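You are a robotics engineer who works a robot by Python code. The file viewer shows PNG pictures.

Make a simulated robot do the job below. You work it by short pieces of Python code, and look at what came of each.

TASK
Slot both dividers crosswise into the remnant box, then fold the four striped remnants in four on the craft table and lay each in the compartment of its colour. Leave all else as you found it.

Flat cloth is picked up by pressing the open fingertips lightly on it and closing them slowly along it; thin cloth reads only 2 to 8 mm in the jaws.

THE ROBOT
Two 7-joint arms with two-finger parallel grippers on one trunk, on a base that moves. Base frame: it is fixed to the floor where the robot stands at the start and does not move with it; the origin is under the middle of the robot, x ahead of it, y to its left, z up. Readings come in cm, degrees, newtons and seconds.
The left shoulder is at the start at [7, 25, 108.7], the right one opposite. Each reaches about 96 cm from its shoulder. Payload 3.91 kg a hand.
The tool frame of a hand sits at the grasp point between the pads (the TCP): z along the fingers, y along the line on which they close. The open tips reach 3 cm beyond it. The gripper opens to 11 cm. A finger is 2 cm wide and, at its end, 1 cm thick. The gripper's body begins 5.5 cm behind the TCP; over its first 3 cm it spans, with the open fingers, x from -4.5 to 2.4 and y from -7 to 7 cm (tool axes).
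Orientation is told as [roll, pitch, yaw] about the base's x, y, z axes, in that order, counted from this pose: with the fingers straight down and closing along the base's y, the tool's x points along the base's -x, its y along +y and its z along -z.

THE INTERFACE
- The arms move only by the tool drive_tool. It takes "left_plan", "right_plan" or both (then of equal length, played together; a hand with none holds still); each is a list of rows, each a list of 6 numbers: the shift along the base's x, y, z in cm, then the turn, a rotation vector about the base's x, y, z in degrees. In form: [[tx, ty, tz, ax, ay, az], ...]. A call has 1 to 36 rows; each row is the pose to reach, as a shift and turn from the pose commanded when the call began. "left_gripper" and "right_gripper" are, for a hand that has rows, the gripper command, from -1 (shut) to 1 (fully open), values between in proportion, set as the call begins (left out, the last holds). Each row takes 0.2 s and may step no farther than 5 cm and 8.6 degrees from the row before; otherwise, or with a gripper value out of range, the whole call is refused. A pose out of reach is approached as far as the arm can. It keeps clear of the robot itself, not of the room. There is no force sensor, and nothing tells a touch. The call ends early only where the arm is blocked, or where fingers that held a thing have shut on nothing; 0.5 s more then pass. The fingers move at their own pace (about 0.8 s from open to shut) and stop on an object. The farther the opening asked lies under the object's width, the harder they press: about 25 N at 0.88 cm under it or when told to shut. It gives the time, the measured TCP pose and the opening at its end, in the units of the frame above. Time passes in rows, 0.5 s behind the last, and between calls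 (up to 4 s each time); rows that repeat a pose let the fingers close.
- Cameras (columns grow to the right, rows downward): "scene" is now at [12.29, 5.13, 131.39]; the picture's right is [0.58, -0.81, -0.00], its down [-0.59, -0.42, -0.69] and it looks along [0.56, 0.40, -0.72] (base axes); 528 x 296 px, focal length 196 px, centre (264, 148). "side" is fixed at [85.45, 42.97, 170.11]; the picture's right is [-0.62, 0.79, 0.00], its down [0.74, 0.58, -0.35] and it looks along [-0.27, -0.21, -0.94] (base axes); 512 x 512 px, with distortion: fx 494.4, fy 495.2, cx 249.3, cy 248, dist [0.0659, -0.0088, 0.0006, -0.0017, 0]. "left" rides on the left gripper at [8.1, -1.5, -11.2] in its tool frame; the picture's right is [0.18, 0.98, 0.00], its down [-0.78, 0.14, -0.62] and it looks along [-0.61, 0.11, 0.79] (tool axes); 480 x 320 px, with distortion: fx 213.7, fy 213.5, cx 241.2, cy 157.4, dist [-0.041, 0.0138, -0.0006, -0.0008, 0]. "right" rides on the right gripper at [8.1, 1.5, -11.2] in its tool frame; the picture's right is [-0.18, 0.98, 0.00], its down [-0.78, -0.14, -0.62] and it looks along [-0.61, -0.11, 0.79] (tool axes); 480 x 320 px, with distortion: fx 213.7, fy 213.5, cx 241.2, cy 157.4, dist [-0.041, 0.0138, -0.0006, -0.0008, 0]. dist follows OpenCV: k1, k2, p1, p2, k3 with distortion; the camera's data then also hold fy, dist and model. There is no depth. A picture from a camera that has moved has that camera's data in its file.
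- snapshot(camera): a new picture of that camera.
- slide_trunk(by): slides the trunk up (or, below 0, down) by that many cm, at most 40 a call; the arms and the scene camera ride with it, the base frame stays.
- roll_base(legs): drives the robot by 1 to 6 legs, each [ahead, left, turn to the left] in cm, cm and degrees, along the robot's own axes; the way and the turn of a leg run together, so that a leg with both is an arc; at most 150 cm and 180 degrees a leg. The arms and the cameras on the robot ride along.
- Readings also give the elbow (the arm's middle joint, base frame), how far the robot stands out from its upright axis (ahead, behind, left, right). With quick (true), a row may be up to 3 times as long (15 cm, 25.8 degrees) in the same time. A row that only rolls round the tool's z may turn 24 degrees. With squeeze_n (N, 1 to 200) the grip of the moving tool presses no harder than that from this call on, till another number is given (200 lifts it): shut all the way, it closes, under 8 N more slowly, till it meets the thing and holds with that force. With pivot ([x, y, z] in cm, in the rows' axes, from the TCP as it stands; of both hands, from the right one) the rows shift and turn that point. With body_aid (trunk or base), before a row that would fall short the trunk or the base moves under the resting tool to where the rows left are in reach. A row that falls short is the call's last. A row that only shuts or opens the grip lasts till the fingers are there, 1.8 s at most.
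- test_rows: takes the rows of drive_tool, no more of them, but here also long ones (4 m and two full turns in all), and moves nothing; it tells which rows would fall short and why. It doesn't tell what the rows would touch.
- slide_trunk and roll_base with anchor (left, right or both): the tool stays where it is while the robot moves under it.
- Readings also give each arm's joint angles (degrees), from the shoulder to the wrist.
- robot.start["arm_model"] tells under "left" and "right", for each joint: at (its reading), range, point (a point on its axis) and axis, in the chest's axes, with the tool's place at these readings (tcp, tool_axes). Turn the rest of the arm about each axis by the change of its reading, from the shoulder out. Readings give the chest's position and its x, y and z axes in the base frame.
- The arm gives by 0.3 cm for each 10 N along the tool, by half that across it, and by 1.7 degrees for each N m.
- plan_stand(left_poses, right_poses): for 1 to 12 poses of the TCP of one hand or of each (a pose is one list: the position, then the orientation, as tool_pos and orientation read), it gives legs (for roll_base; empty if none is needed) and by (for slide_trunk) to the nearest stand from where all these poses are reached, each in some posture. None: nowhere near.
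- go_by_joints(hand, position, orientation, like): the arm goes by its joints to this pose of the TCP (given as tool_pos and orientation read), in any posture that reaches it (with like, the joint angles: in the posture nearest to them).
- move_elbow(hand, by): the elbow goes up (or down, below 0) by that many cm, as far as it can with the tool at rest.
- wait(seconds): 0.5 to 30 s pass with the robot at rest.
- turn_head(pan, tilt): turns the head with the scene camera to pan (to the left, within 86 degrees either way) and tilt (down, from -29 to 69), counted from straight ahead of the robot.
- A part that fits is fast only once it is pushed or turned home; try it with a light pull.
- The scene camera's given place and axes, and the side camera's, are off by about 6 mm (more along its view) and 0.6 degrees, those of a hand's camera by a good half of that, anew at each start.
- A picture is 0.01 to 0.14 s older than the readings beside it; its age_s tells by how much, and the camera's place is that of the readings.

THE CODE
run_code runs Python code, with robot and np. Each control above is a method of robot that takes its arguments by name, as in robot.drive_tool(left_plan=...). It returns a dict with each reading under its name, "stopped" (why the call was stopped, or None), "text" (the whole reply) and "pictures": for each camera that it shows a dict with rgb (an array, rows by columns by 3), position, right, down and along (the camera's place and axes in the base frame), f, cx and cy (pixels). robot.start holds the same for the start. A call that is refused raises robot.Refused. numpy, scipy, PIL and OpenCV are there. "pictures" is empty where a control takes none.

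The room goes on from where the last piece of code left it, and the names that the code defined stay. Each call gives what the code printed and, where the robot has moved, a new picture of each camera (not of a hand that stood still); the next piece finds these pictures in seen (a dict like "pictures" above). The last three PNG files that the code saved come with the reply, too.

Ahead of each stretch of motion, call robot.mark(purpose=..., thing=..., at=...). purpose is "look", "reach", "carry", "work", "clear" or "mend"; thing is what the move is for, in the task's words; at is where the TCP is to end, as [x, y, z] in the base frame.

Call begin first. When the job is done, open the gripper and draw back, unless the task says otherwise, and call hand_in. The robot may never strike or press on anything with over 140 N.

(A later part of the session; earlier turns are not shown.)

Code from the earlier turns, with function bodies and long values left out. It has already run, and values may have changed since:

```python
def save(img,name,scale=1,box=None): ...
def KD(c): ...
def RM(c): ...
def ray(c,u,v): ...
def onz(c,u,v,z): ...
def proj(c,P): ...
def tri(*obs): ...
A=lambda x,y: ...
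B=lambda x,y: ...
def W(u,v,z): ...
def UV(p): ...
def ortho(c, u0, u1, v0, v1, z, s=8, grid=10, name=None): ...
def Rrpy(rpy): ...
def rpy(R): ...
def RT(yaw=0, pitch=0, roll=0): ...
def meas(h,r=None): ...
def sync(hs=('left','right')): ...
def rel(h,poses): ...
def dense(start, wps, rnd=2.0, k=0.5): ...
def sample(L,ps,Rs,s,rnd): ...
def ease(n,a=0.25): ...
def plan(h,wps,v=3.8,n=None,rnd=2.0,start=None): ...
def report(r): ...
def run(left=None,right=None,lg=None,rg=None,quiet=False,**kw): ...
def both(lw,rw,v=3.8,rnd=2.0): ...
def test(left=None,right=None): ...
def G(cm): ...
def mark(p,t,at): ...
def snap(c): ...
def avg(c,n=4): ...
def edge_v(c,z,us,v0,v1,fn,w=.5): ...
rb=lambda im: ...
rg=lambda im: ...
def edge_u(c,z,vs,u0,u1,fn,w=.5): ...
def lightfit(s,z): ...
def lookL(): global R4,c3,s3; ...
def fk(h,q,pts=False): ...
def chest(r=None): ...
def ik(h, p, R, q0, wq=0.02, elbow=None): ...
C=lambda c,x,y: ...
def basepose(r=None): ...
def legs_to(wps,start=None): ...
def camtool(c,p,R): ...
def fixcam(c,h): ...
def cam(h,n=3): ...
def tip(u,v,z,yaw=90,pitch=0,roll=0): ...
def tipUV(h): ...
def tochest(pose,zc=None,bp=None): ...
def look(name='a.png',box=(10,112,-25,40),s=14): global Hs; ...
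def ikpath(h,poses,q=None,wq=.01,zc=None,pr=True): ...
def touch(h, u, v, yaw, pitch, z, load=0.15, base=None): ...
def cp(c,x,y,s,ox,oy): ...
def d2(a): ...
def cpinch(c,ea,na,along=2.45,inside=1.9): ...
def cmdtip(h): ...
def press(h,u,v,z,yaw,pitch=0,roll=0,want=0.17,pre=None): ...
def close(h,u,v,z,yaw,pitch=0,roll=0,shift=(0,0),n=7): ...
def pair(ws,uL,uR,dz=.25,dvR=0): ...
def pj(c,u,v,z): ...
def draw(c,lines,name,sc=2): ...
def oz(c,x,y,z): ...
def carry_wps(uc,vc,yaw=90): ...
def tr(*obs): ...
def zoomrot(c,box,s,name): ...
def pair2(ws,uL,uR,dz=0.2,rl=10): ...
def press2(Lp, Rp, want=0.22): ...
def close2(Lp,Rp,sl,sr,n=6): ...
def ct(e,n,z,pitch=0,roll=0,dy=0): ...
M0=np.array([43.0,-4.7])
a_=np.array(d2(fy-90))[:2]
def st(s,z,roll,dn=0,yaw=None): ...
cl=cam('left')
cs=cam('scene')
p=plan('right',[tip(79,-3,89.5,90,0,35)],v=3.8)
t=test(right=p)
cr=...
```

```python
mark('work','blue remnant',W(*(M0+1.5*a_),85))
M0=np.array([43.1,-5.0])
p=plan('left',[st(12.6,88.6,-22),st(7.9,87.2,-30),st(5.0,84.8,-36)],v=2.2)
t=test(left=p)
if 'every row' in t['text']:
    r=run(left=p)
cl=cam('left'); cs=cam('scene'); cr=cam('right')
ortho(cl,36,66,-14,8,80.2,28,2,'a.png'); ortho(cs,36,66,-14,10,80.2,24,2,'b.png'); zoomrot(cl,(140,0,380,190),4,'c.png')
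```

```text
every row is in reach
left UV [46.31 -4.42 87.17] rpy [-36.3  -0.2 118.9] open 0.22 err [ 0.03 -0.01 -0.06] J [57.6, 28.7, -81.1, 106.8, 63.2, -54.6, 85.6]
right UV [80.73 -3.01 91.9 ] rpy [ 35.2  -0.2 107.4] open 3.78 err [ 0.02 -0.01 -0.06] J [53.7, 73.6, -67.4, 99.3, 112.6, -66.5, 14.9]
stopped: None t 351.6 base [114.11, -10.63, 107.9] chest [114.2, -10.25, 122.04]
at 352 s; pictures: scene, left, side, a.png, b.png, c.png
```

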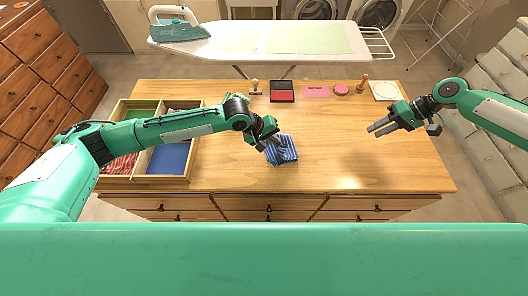

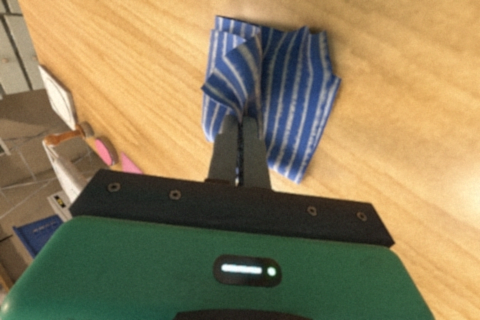

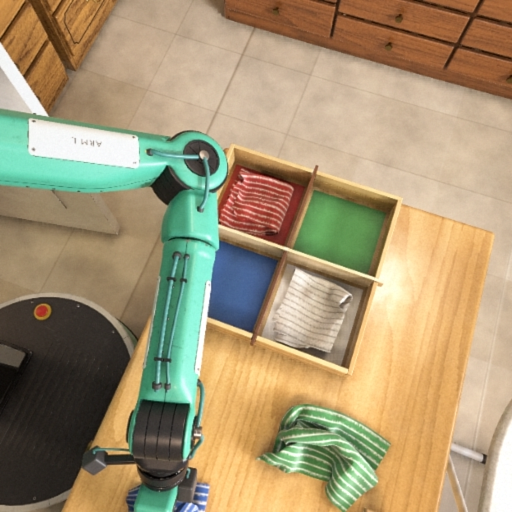

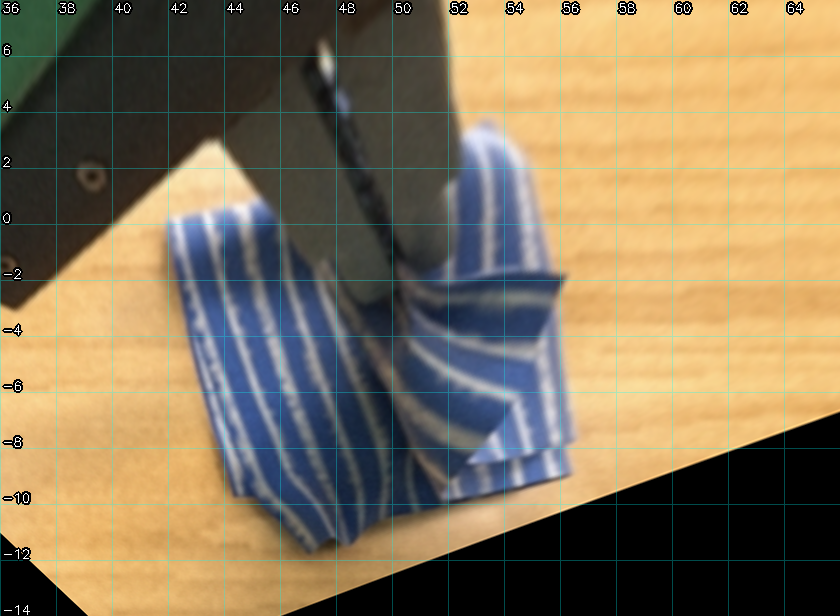

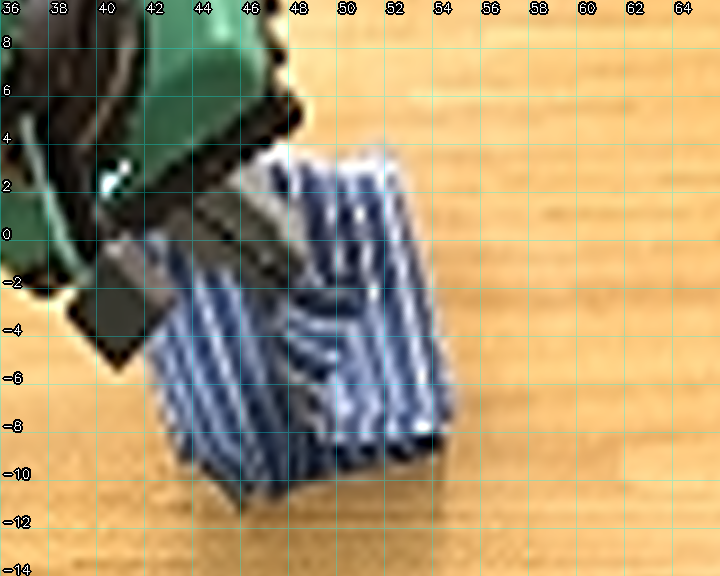

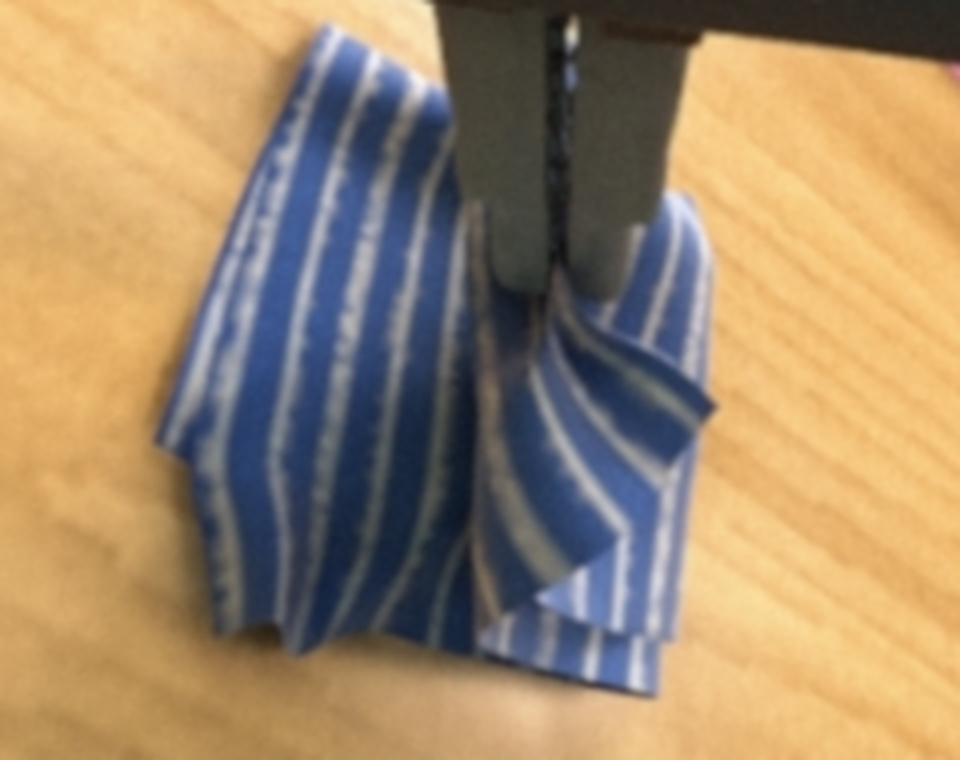

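```python
r=run(left=plan('left',[st(2.6,83.0,-42)],v=1.2),quiet=True)
mark('clear','blue remnant',W(38,-6,90))
r=run(left=plan('left',[st(2.3,83.2,-42)],n=2),lg=G(2.8),quiet=True)
cl=cam('left'); cs=cam('scene'); zoomrot(cl,(140,0,380,190),4,'c.png'); ortho(cs,36,66,-14,10,80.2,24,2,'b.png')
```

```text
at 354 s; pictures: scene, left, side, c.png, b.png
```

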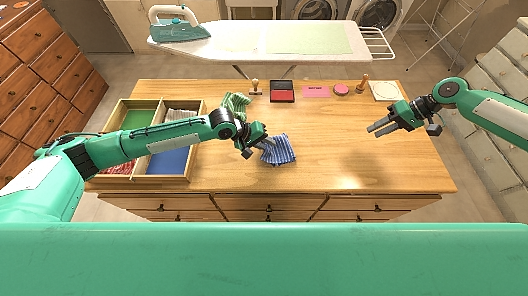

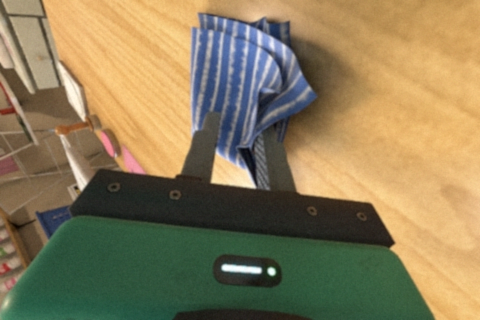

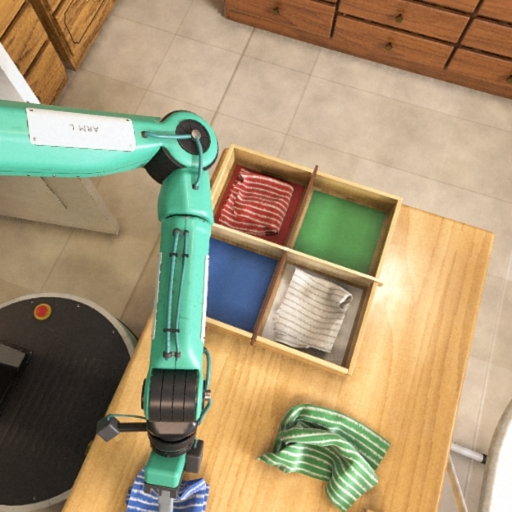

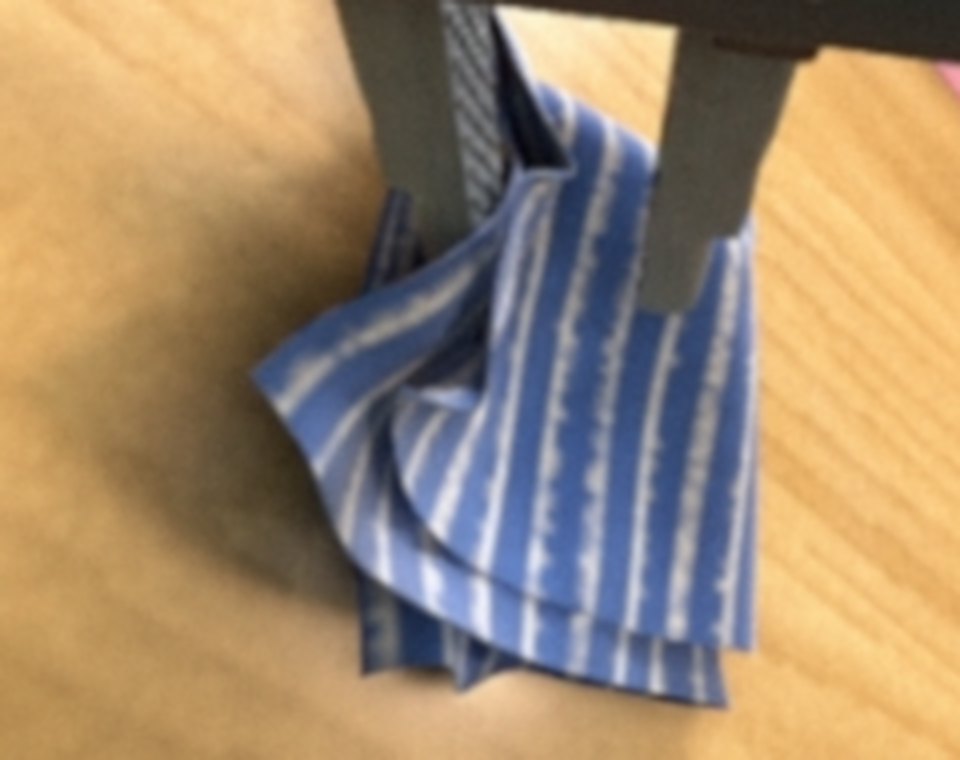

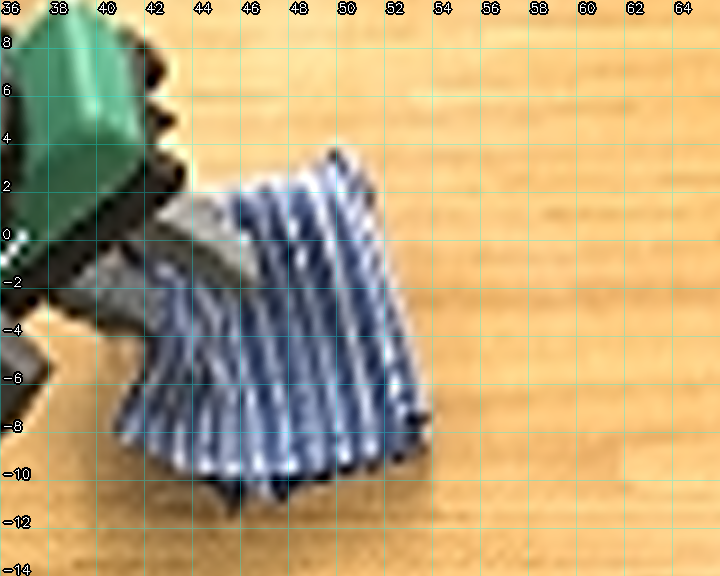

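```python
e=st(-0.9,83.3,-42)
p=plan('left',[e],v=1.0)+plan('left',[st(-2,86.5,-32),st(0.5,90,-15,yaw=80),st(5,89.5,-3,dn=3,yaw=50)],start=e,v=3.2)
t=test(left=p)
if 'every row' in t['text']:
    r=run(left=p)
cl=cam('left'); cs=cam('scene'); cd=cam('side')
ortho(cl,36,60,-14,8,80.8,36,2,'a.png'); ortho(cs,36,60,-14,8,80.8,36,2,'b.png'); zoomrot(cl,(110,0,350,190),4,'c.png')
```

```text
every row is in reach
left UV [47.34 -1.   92.44] rpy [-3.3  0.  67.8] open 2.84 err [ 0.01  0.02 -0.06] J [77.7, 12.5, -90.1, 91.0, 80.4, -85.3, 38.4]
right UV [80.7  -3.   91.91] rpy [ 35.2  -0.2 107.5] open 3.78 err [-0.01 -0.01 -0.05] J [53.7, 73.6, -67.4, 99.5, 112.5, -66.4, 15.0]
stopped: None t 357.6 base [114.11, -10.63, 107.9] chest [114.24, -10.2, 122.07]
at 358 s; pictures: scene, left, side, a.png, b.png, c.png
```

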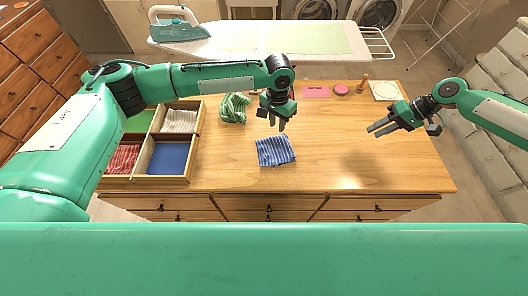

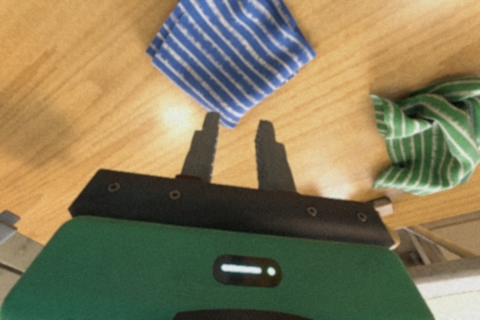

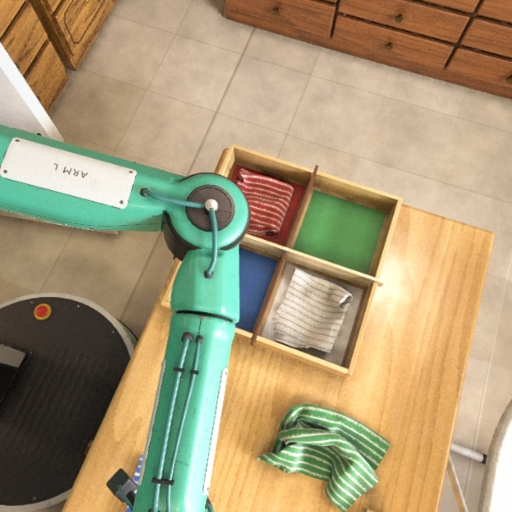

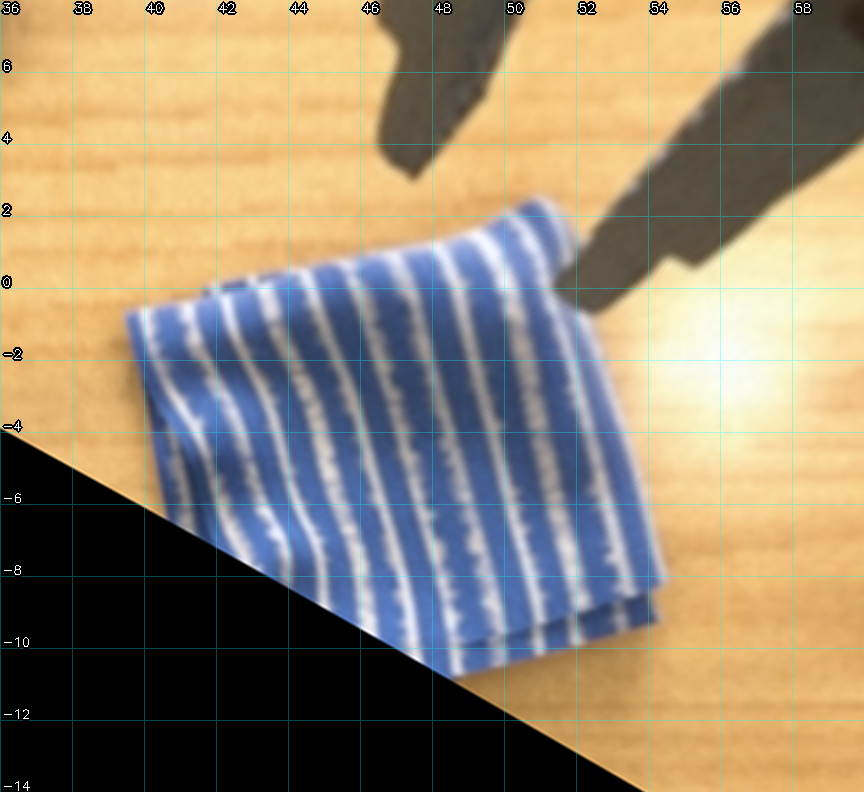

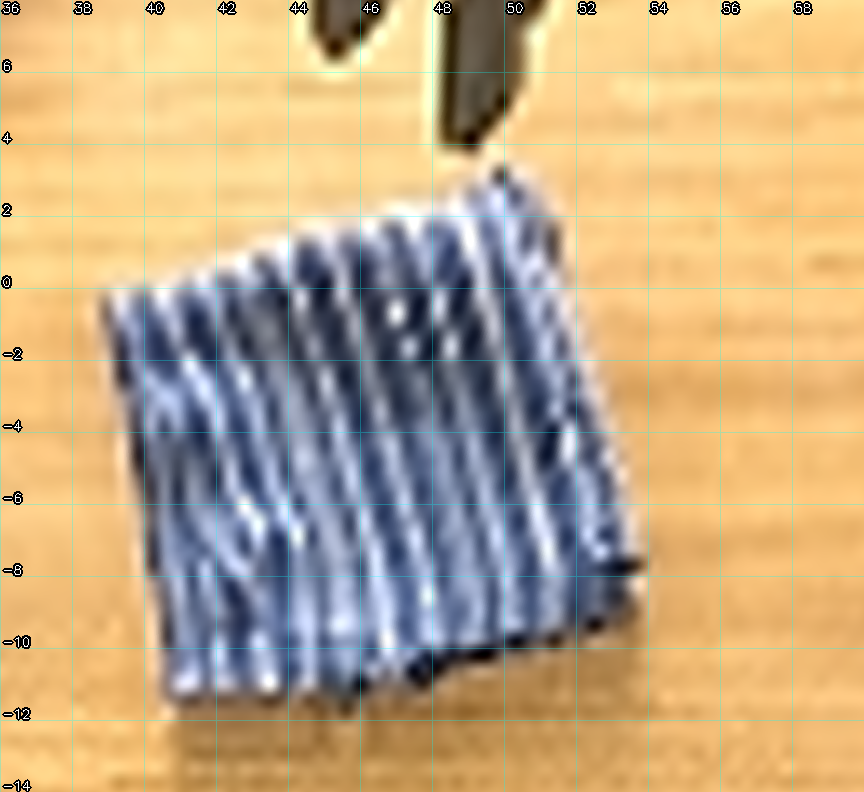

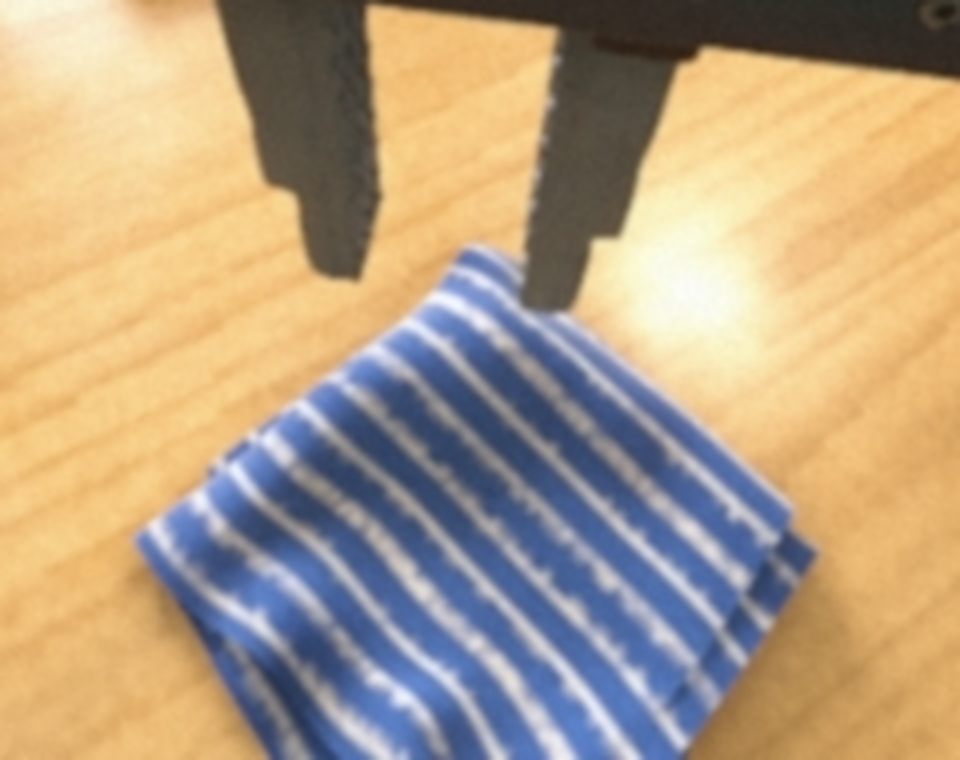

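```python
pu,pv,py=47.0,-0.85,12.5
mark('reach','blue remnant',W(pu,pv,83.1))
e=tip(pu,pv,81.2,py,0,-3)
p=plan('left',[tip(pu,pv,85.5,py+4,0,-3),e],v=2.5)+plan('left',[tip(pu,pv,80.0,py,0,-3)],start=e,n=2)
t=test(left=p)
if 'every row' in t['text']:
    r=run(left=p,lg=G(5.0)); print(tipUV('left'))
    cl=cam('left'); ortho(cl,36,60,-14,8,80.5,32,2,'a.png'); zoomrot(cl,(90,0,350,190),4,'b.png')
```

```text
every row is in reach
left UV [47.02 -0.77 83.14] rpy [-3.  -0.2 30.5] open 4.99 err [ 0.07 -0.05  0.14] J [72.5, 10.4, -96.5, 84.1, 76.5, -78.7, -1.9]
right UV [80.71 -3.05 91.97] rpy [ 35.2  -0.3 107.5] open 3.78 err [ 0.01 -0.05  0.01] J [53.7, 73.6, -67.4, 99.4, 112.5, -66.4, 15.0]
stopped: None t 360.6 base [114.11, -10.63, 107.9] chest [114.24, -10.29, 122.07]
[47.06 -0.92 80.14]
at 361 s; pictures: scene, left, side, a.png, b.png
```

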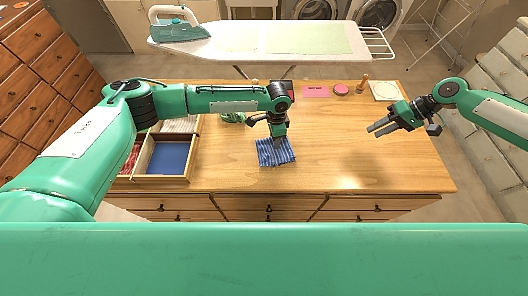

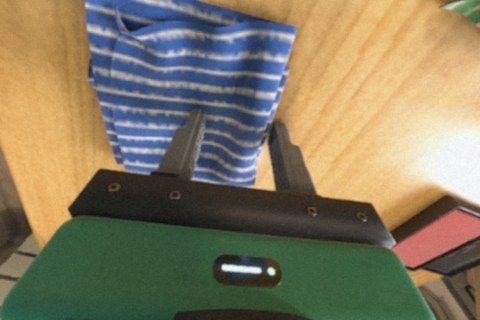

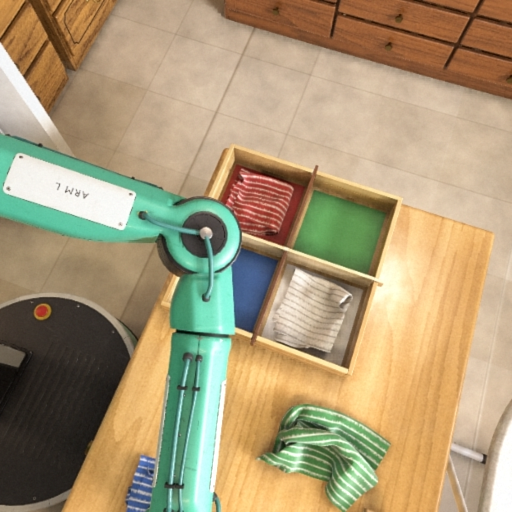

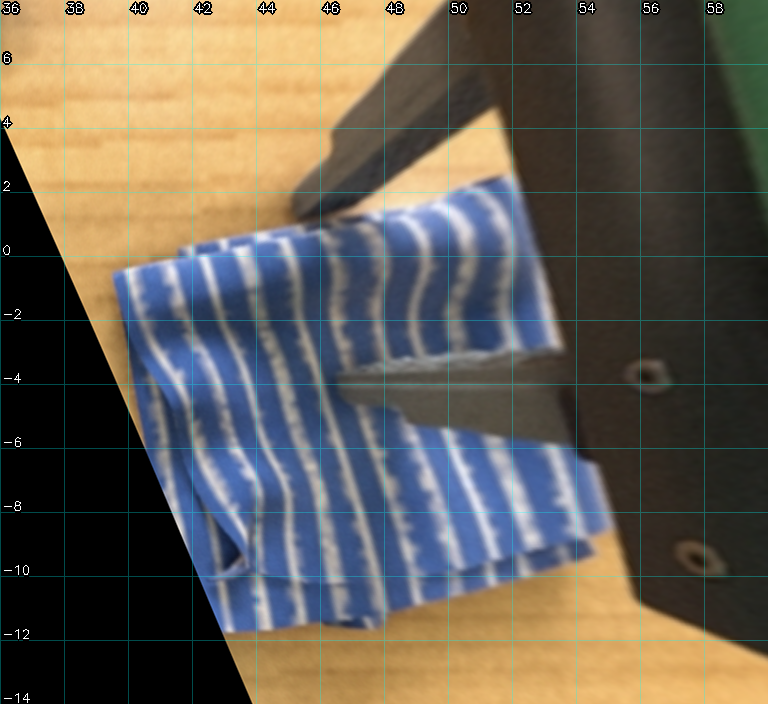

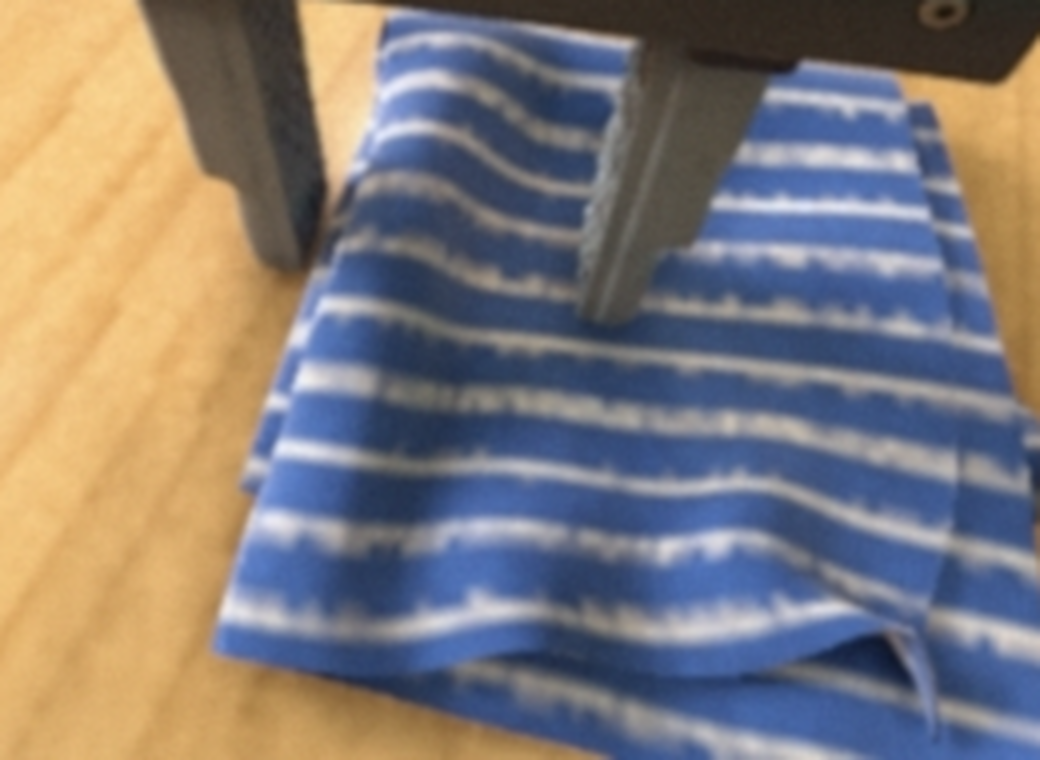

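```python
sh=2.15*np.array([0.216,-0.976])
close('left',pu,pv,80.0,py,0,-3.5,shift=tuple(sh),n=9)
print(tipUV('left'))
cl=cam('left'); zoomrot(cl,(90,0,350,190),4,'a.png')
```

```text
left opening 2.55 1.01
[47.54 -2.94 80.17]
at 364 s; pictures: scene, left, side, a.png
```

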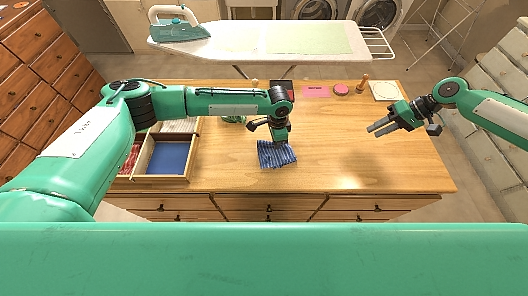

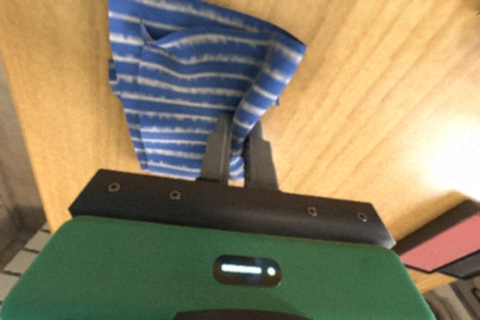

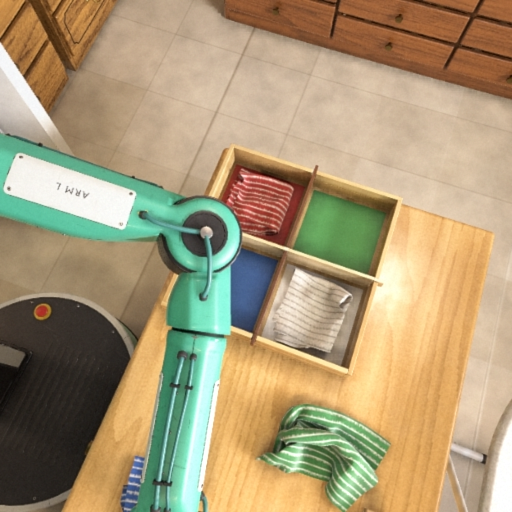

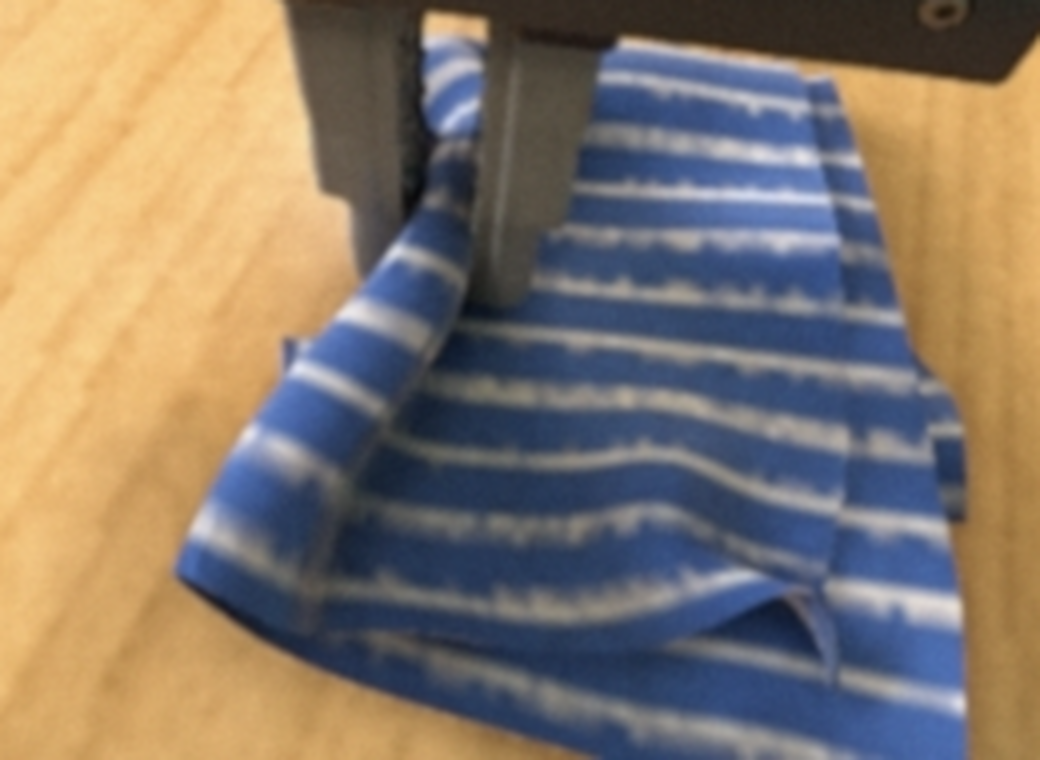

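```python
q=np.array([pu,pv])+sh; dn=np.array([0.216,-0.976])
mark('carry','blue remnant',W(22,-8,97))
r=run(left=plan('left',[tip(*(q+0.3*dn),83,py,0,-2),tip(*(q+2.2*dn),87,py+3,0,0),tip(*(q+4*dn+[-1,0]),91,py+12,0,0)],v=2.0),lg=-1,squeeze_n=25)
cl=cam('left'); cs=cam('scene'); zoomrot(cl,(110,0,350,190),4,'a.png'); save(cs['rgb'],'b.png',9,(230,100,330,190))
```

```text
left UV [47.43 -6.91 93.9 ] rpy [-0.1 -0.2 42.4] open 0.99 err [ 0.11 -0.02 -0.1 ] J [79.9, 12.9, -92.4, 102.0, 79.3, -87.2, 23.9]
right UV [80.72 -2.98 91.9 ] rpy [ 35.2  -0.2 107.5] open 3.78 err [-0.    0.02 -0.06] J [53.8, 73.6, -67.4, 99.5, 112.6, -66.5, 15.0]
stopped: None t 365.7 base [114.11, -10.63, 107.9] chest [114.25, -10.22, 122.0]
at 366 s; pictures: scene, left, side, a.png, b.png
```

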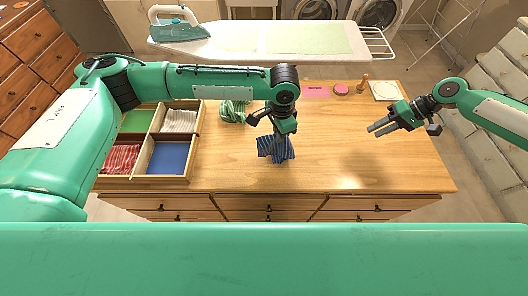

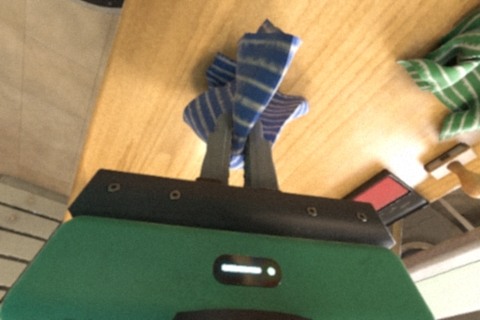

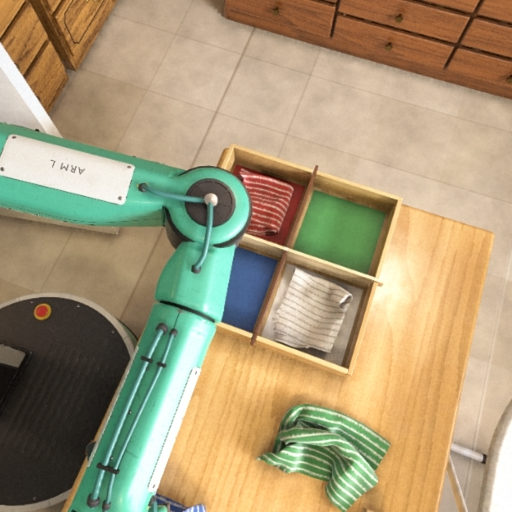

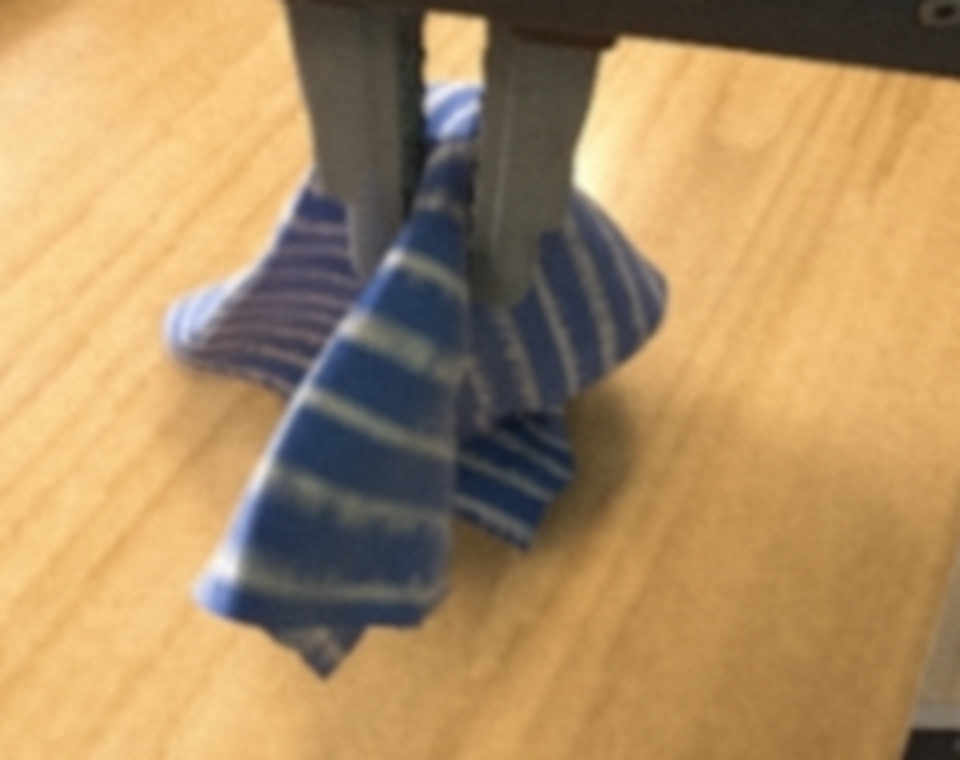

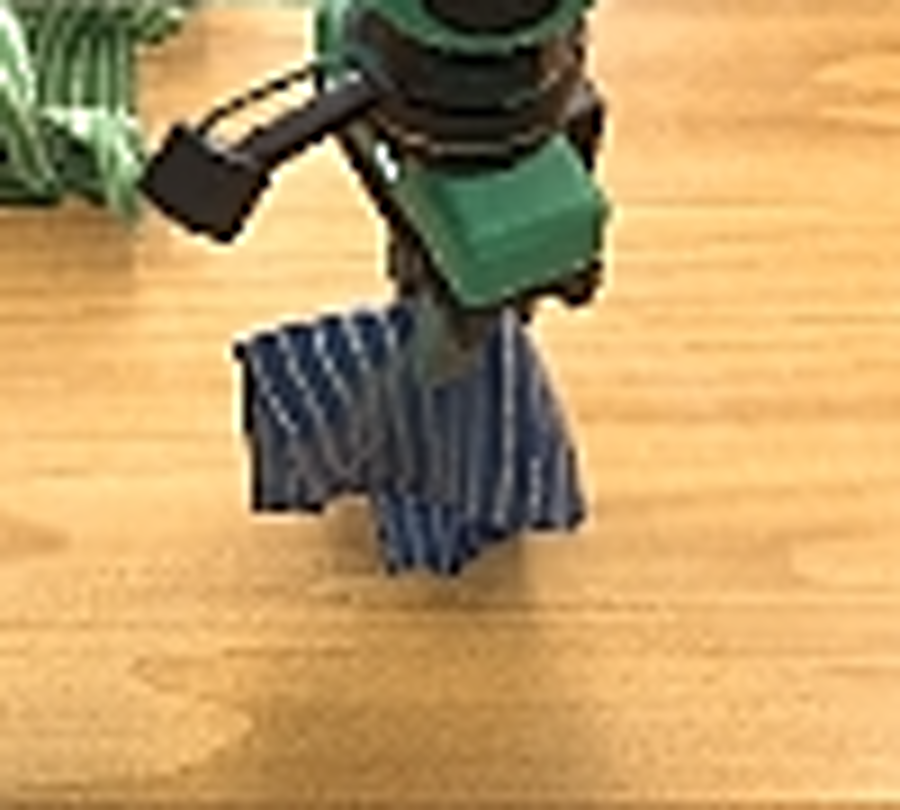

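```python
cr=cam('right',6); c=pj(cr,47,-6,86); print(c)
x0=int(min(max(c[0]-70,0),340)); zoomrot(cr,(x0,0,x0+140,120),8,'a.png')
cd=cam('side',4); save(cd['rgb'],'b.png',6,(90,430,250,512))
print(tr((cl,350-530/4,190-545/4),(cs,230+392/9,100+572/9)), tr((cl,350-200/4,190-595/4),(cs,230+238/9,100+348/9)), tr((cl,350-665/4,190-300/4),(cs,230+582/9,100+522/9)))
print([oz(cl,350-170/4,190-330/4,z).round(1) for z in (80,83,86)])
```

```text
[412.93   1.15]
(array([ 45.97, -10.58,  81.12]), [0.13, 0.13]) (array([40.26, -7.78, 92.55]), [0.16, 0.16]) (array([ 52.8 , -10.34,  84.38]), [0.2, 0.2])
[array([45.2,  2.1, 80. ]), array([44.6,  0.5, 83. ]), array([44.1, -1.1, 86. ])]
at 366 s; pictures: a.png, b.png
```

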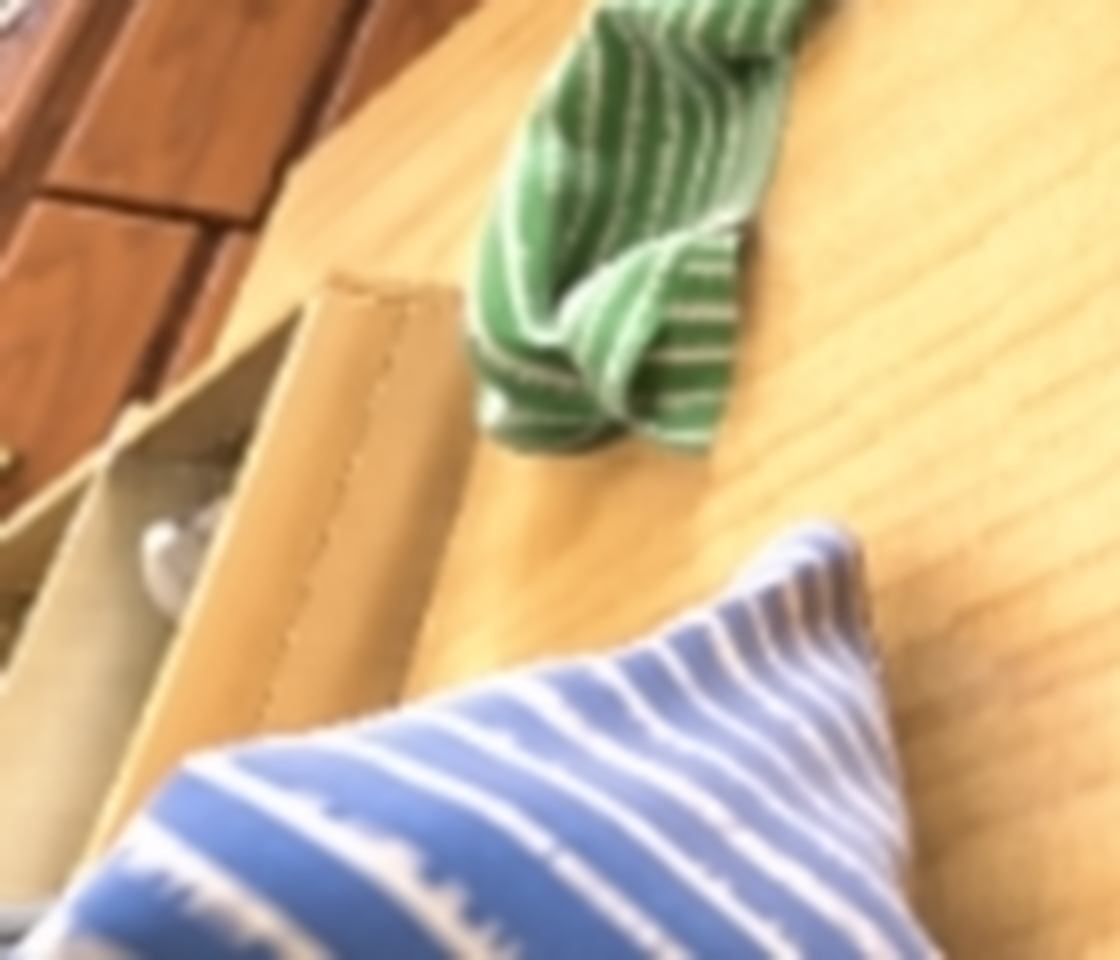

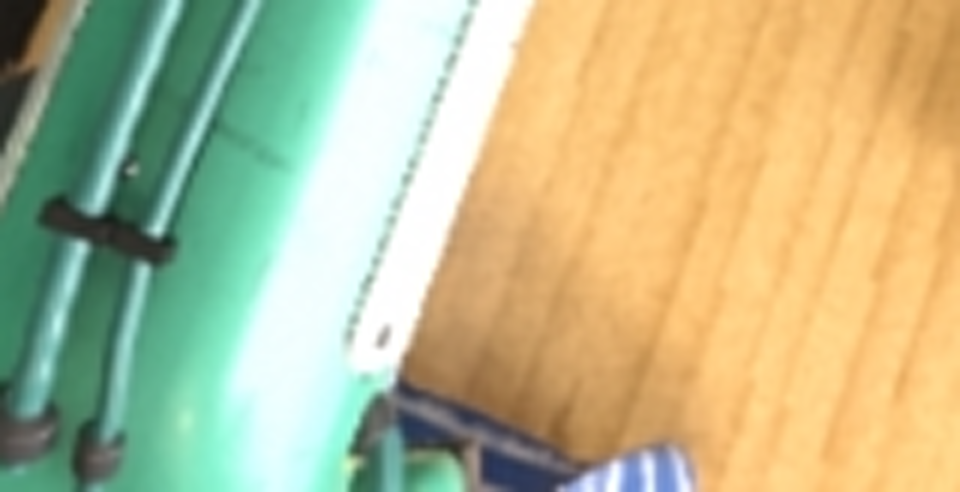

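```python
p=plan('left',[tip(46.5,-7,92.5,30,-18,6),tip(44,-7.5,95.5,38,-36,12),tip(41,-8,97.5,45,-47,15)],v=2.4)
t=test(left=p)
if 'every row' in t['text']:
    r=run(left=p)
    cl=cam('left'); cs=cam('scene'); cd=cam('side'); cr=cam('right')
    zoomrot(cl,(110,0,350,190),4,'a.png'); save(cs['rgb'],'b.png',9,(210,90,310,180)); save(cd['rgb'],'c.png',6,(90,400,250,512))
```

```text
every row is in reach
left UV [ 40.05 -10.07  99.38] rpy [ 14.6 -47.2  62.8] open 0.99 err [ 0.01 -0.03 -0.1 ] J [70.5, 32.3, -92.1, 137.6, 21.4, -84.4, 67.0]
right UV [80.7  -3.   91.92] rpy [ 35.2  -0.2 107.5] open 3.78 err [-0.02 -0.01 -0.04] J [53.8, 73.5, -67.4, 99.3, 112.6, -66.5, 14.9]
stopped: None t 369.5 base [114.11, -10.63, 107.9] chest [114.19, -10.32, 121.98]
at 370 s; pictures: scene, left, side, a.png, b.png, c.png
```

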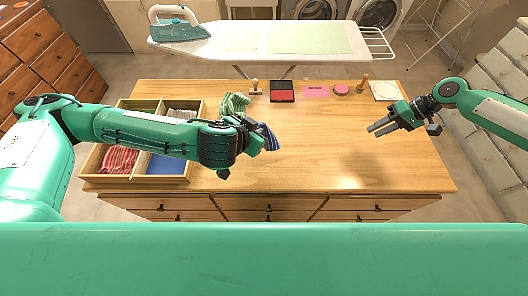

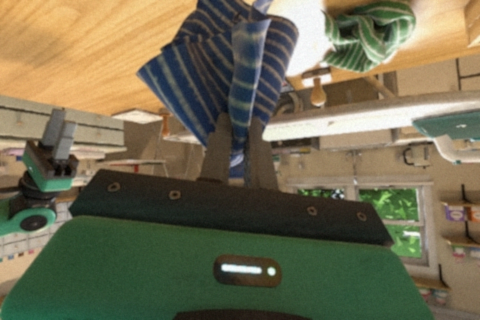

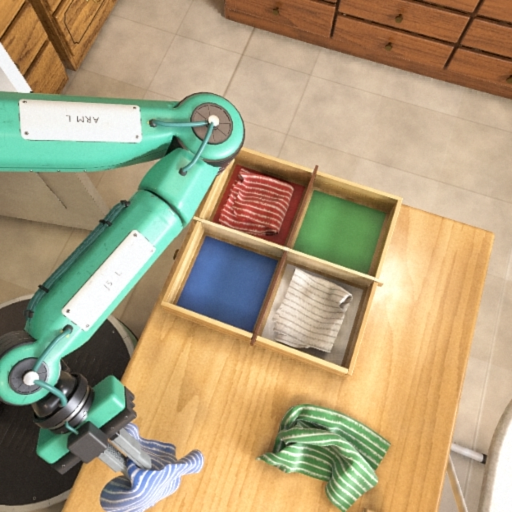

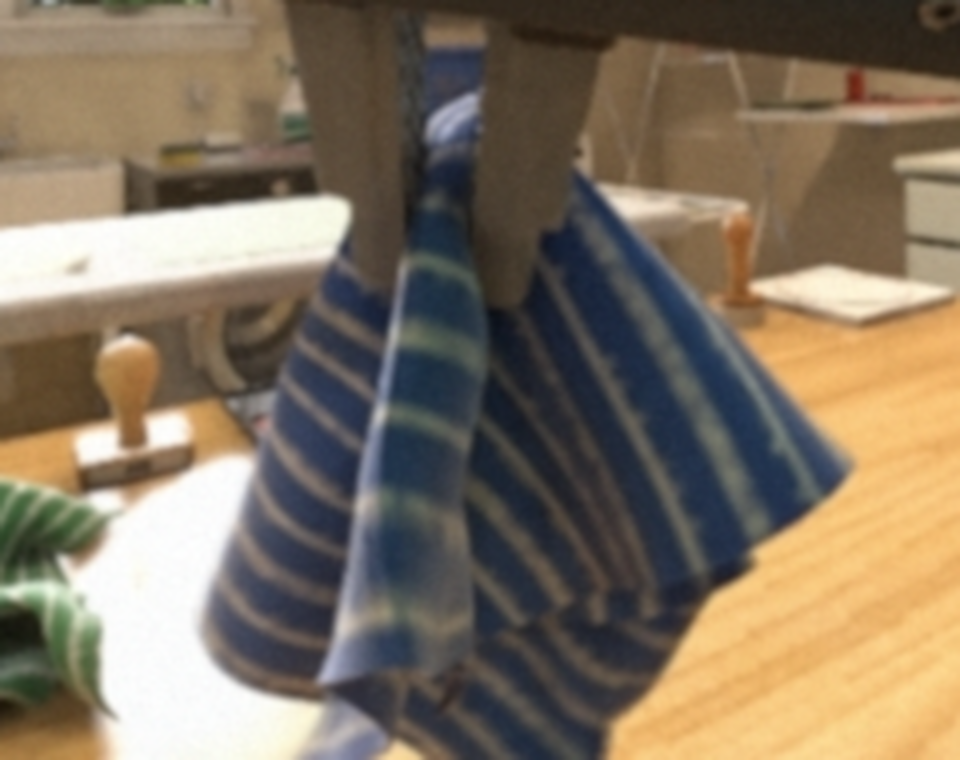

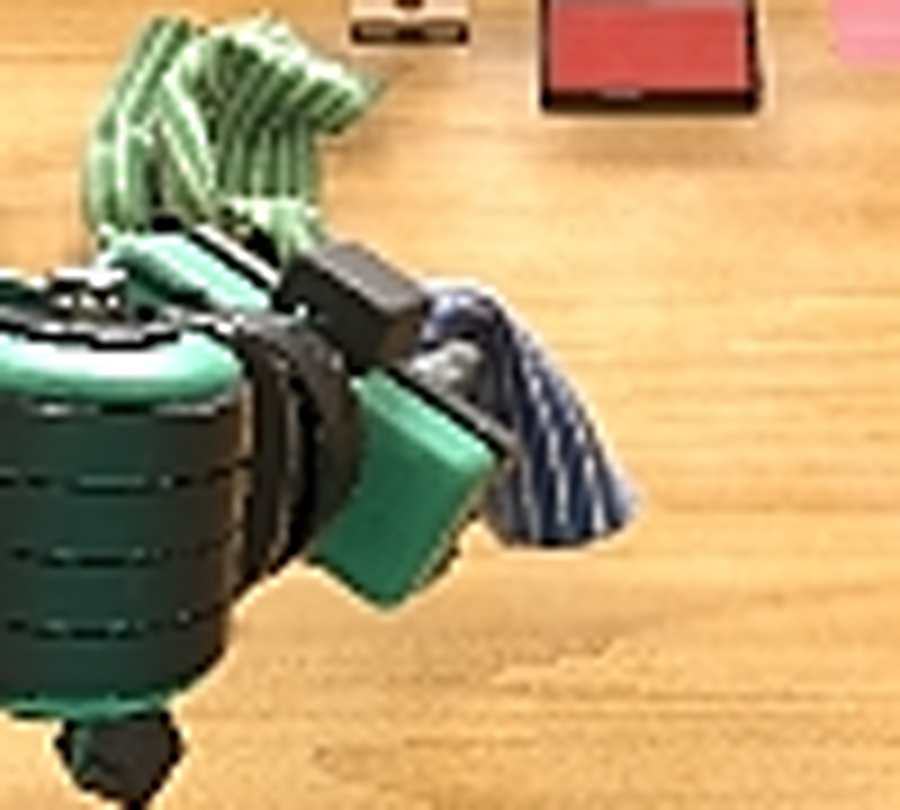

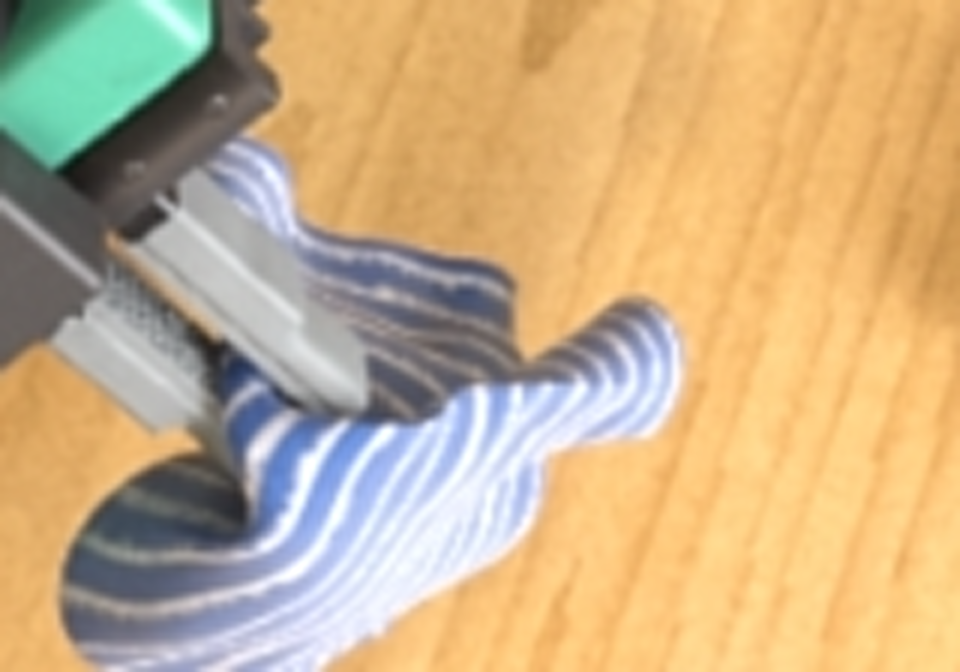

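```python
Lw=tr((cl,298.8,30),(cd,202,456))[0]; Rw=tr((cl,137,73),(cs,280.6,145.6))[0]; print('left wing',tr((cl,298.8,30),(cd,202,456)),'right wing',tr((cl,137,73),(cs,280.6,145.6)))
print('top crease end',tr((cl,350-325/4,190-682/4),(cd,90+235/6,400+140/6)))
print('apex',tr((cl,350-450/4,190-100/4),(cd,90+300/6,400+450/6),(cs,210+465/9,90+300/9)))
d=Lw-Rw; print('normal dir',np.degrees(np.arctan2(d[1],d[0]))-90, np.linalg.norm(d), tipUV('left'))
c=pj(cr,42,-7,90); print(c)
save(cr['rgb'],'a.png',2)
Cc=np.array([9.2,-9.0]); Dd=np.array(d2(-45))[:2]; Dn=np.array(d2(45))[:2]
def dg(s,z,yaw,pitch,roll,lat=0.4):
    p=Cc+s*Dd+lat*Dn; return tip(p[0],p[1],z,yaw,pitch,roll)
t=test(left=plan('left',[tip(28,-3,100,25,-47,15),tip(10,2,100,-5,-47,15),dg(-13,97,-23,-47,15)],v=4))
t=test(left=plan('left',[dg(-13,97,-23,-47,15),dg(-6,90.5,-35,-38,10),dg(-2.8,87.5,-55,-26,6),dg(0,84.5,-75,-13,2),dg(1.8,82,-90,0,0)],v=4.8))
```

```text
left wing (array([37.18, -1.24, 86.73]), [0.14, 0.14]) right wing (array([ 47.61, -11.32,  93.09]), [0.52, 0.52])
top crease end (array([ 36.52, -12.45,  93.04]), [0.32, 0.32])
apex (array([41.42, -7.27, 99.88]), [0.39, 0.65, 0.44])
normal dir 45.97764878502986 15.83795757034347 [41.02 -8.03 97.41]
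[471.58 -20.22]
every row is in reach
every row is in reach
at 370 s; pictures: scene, side, a.png
```

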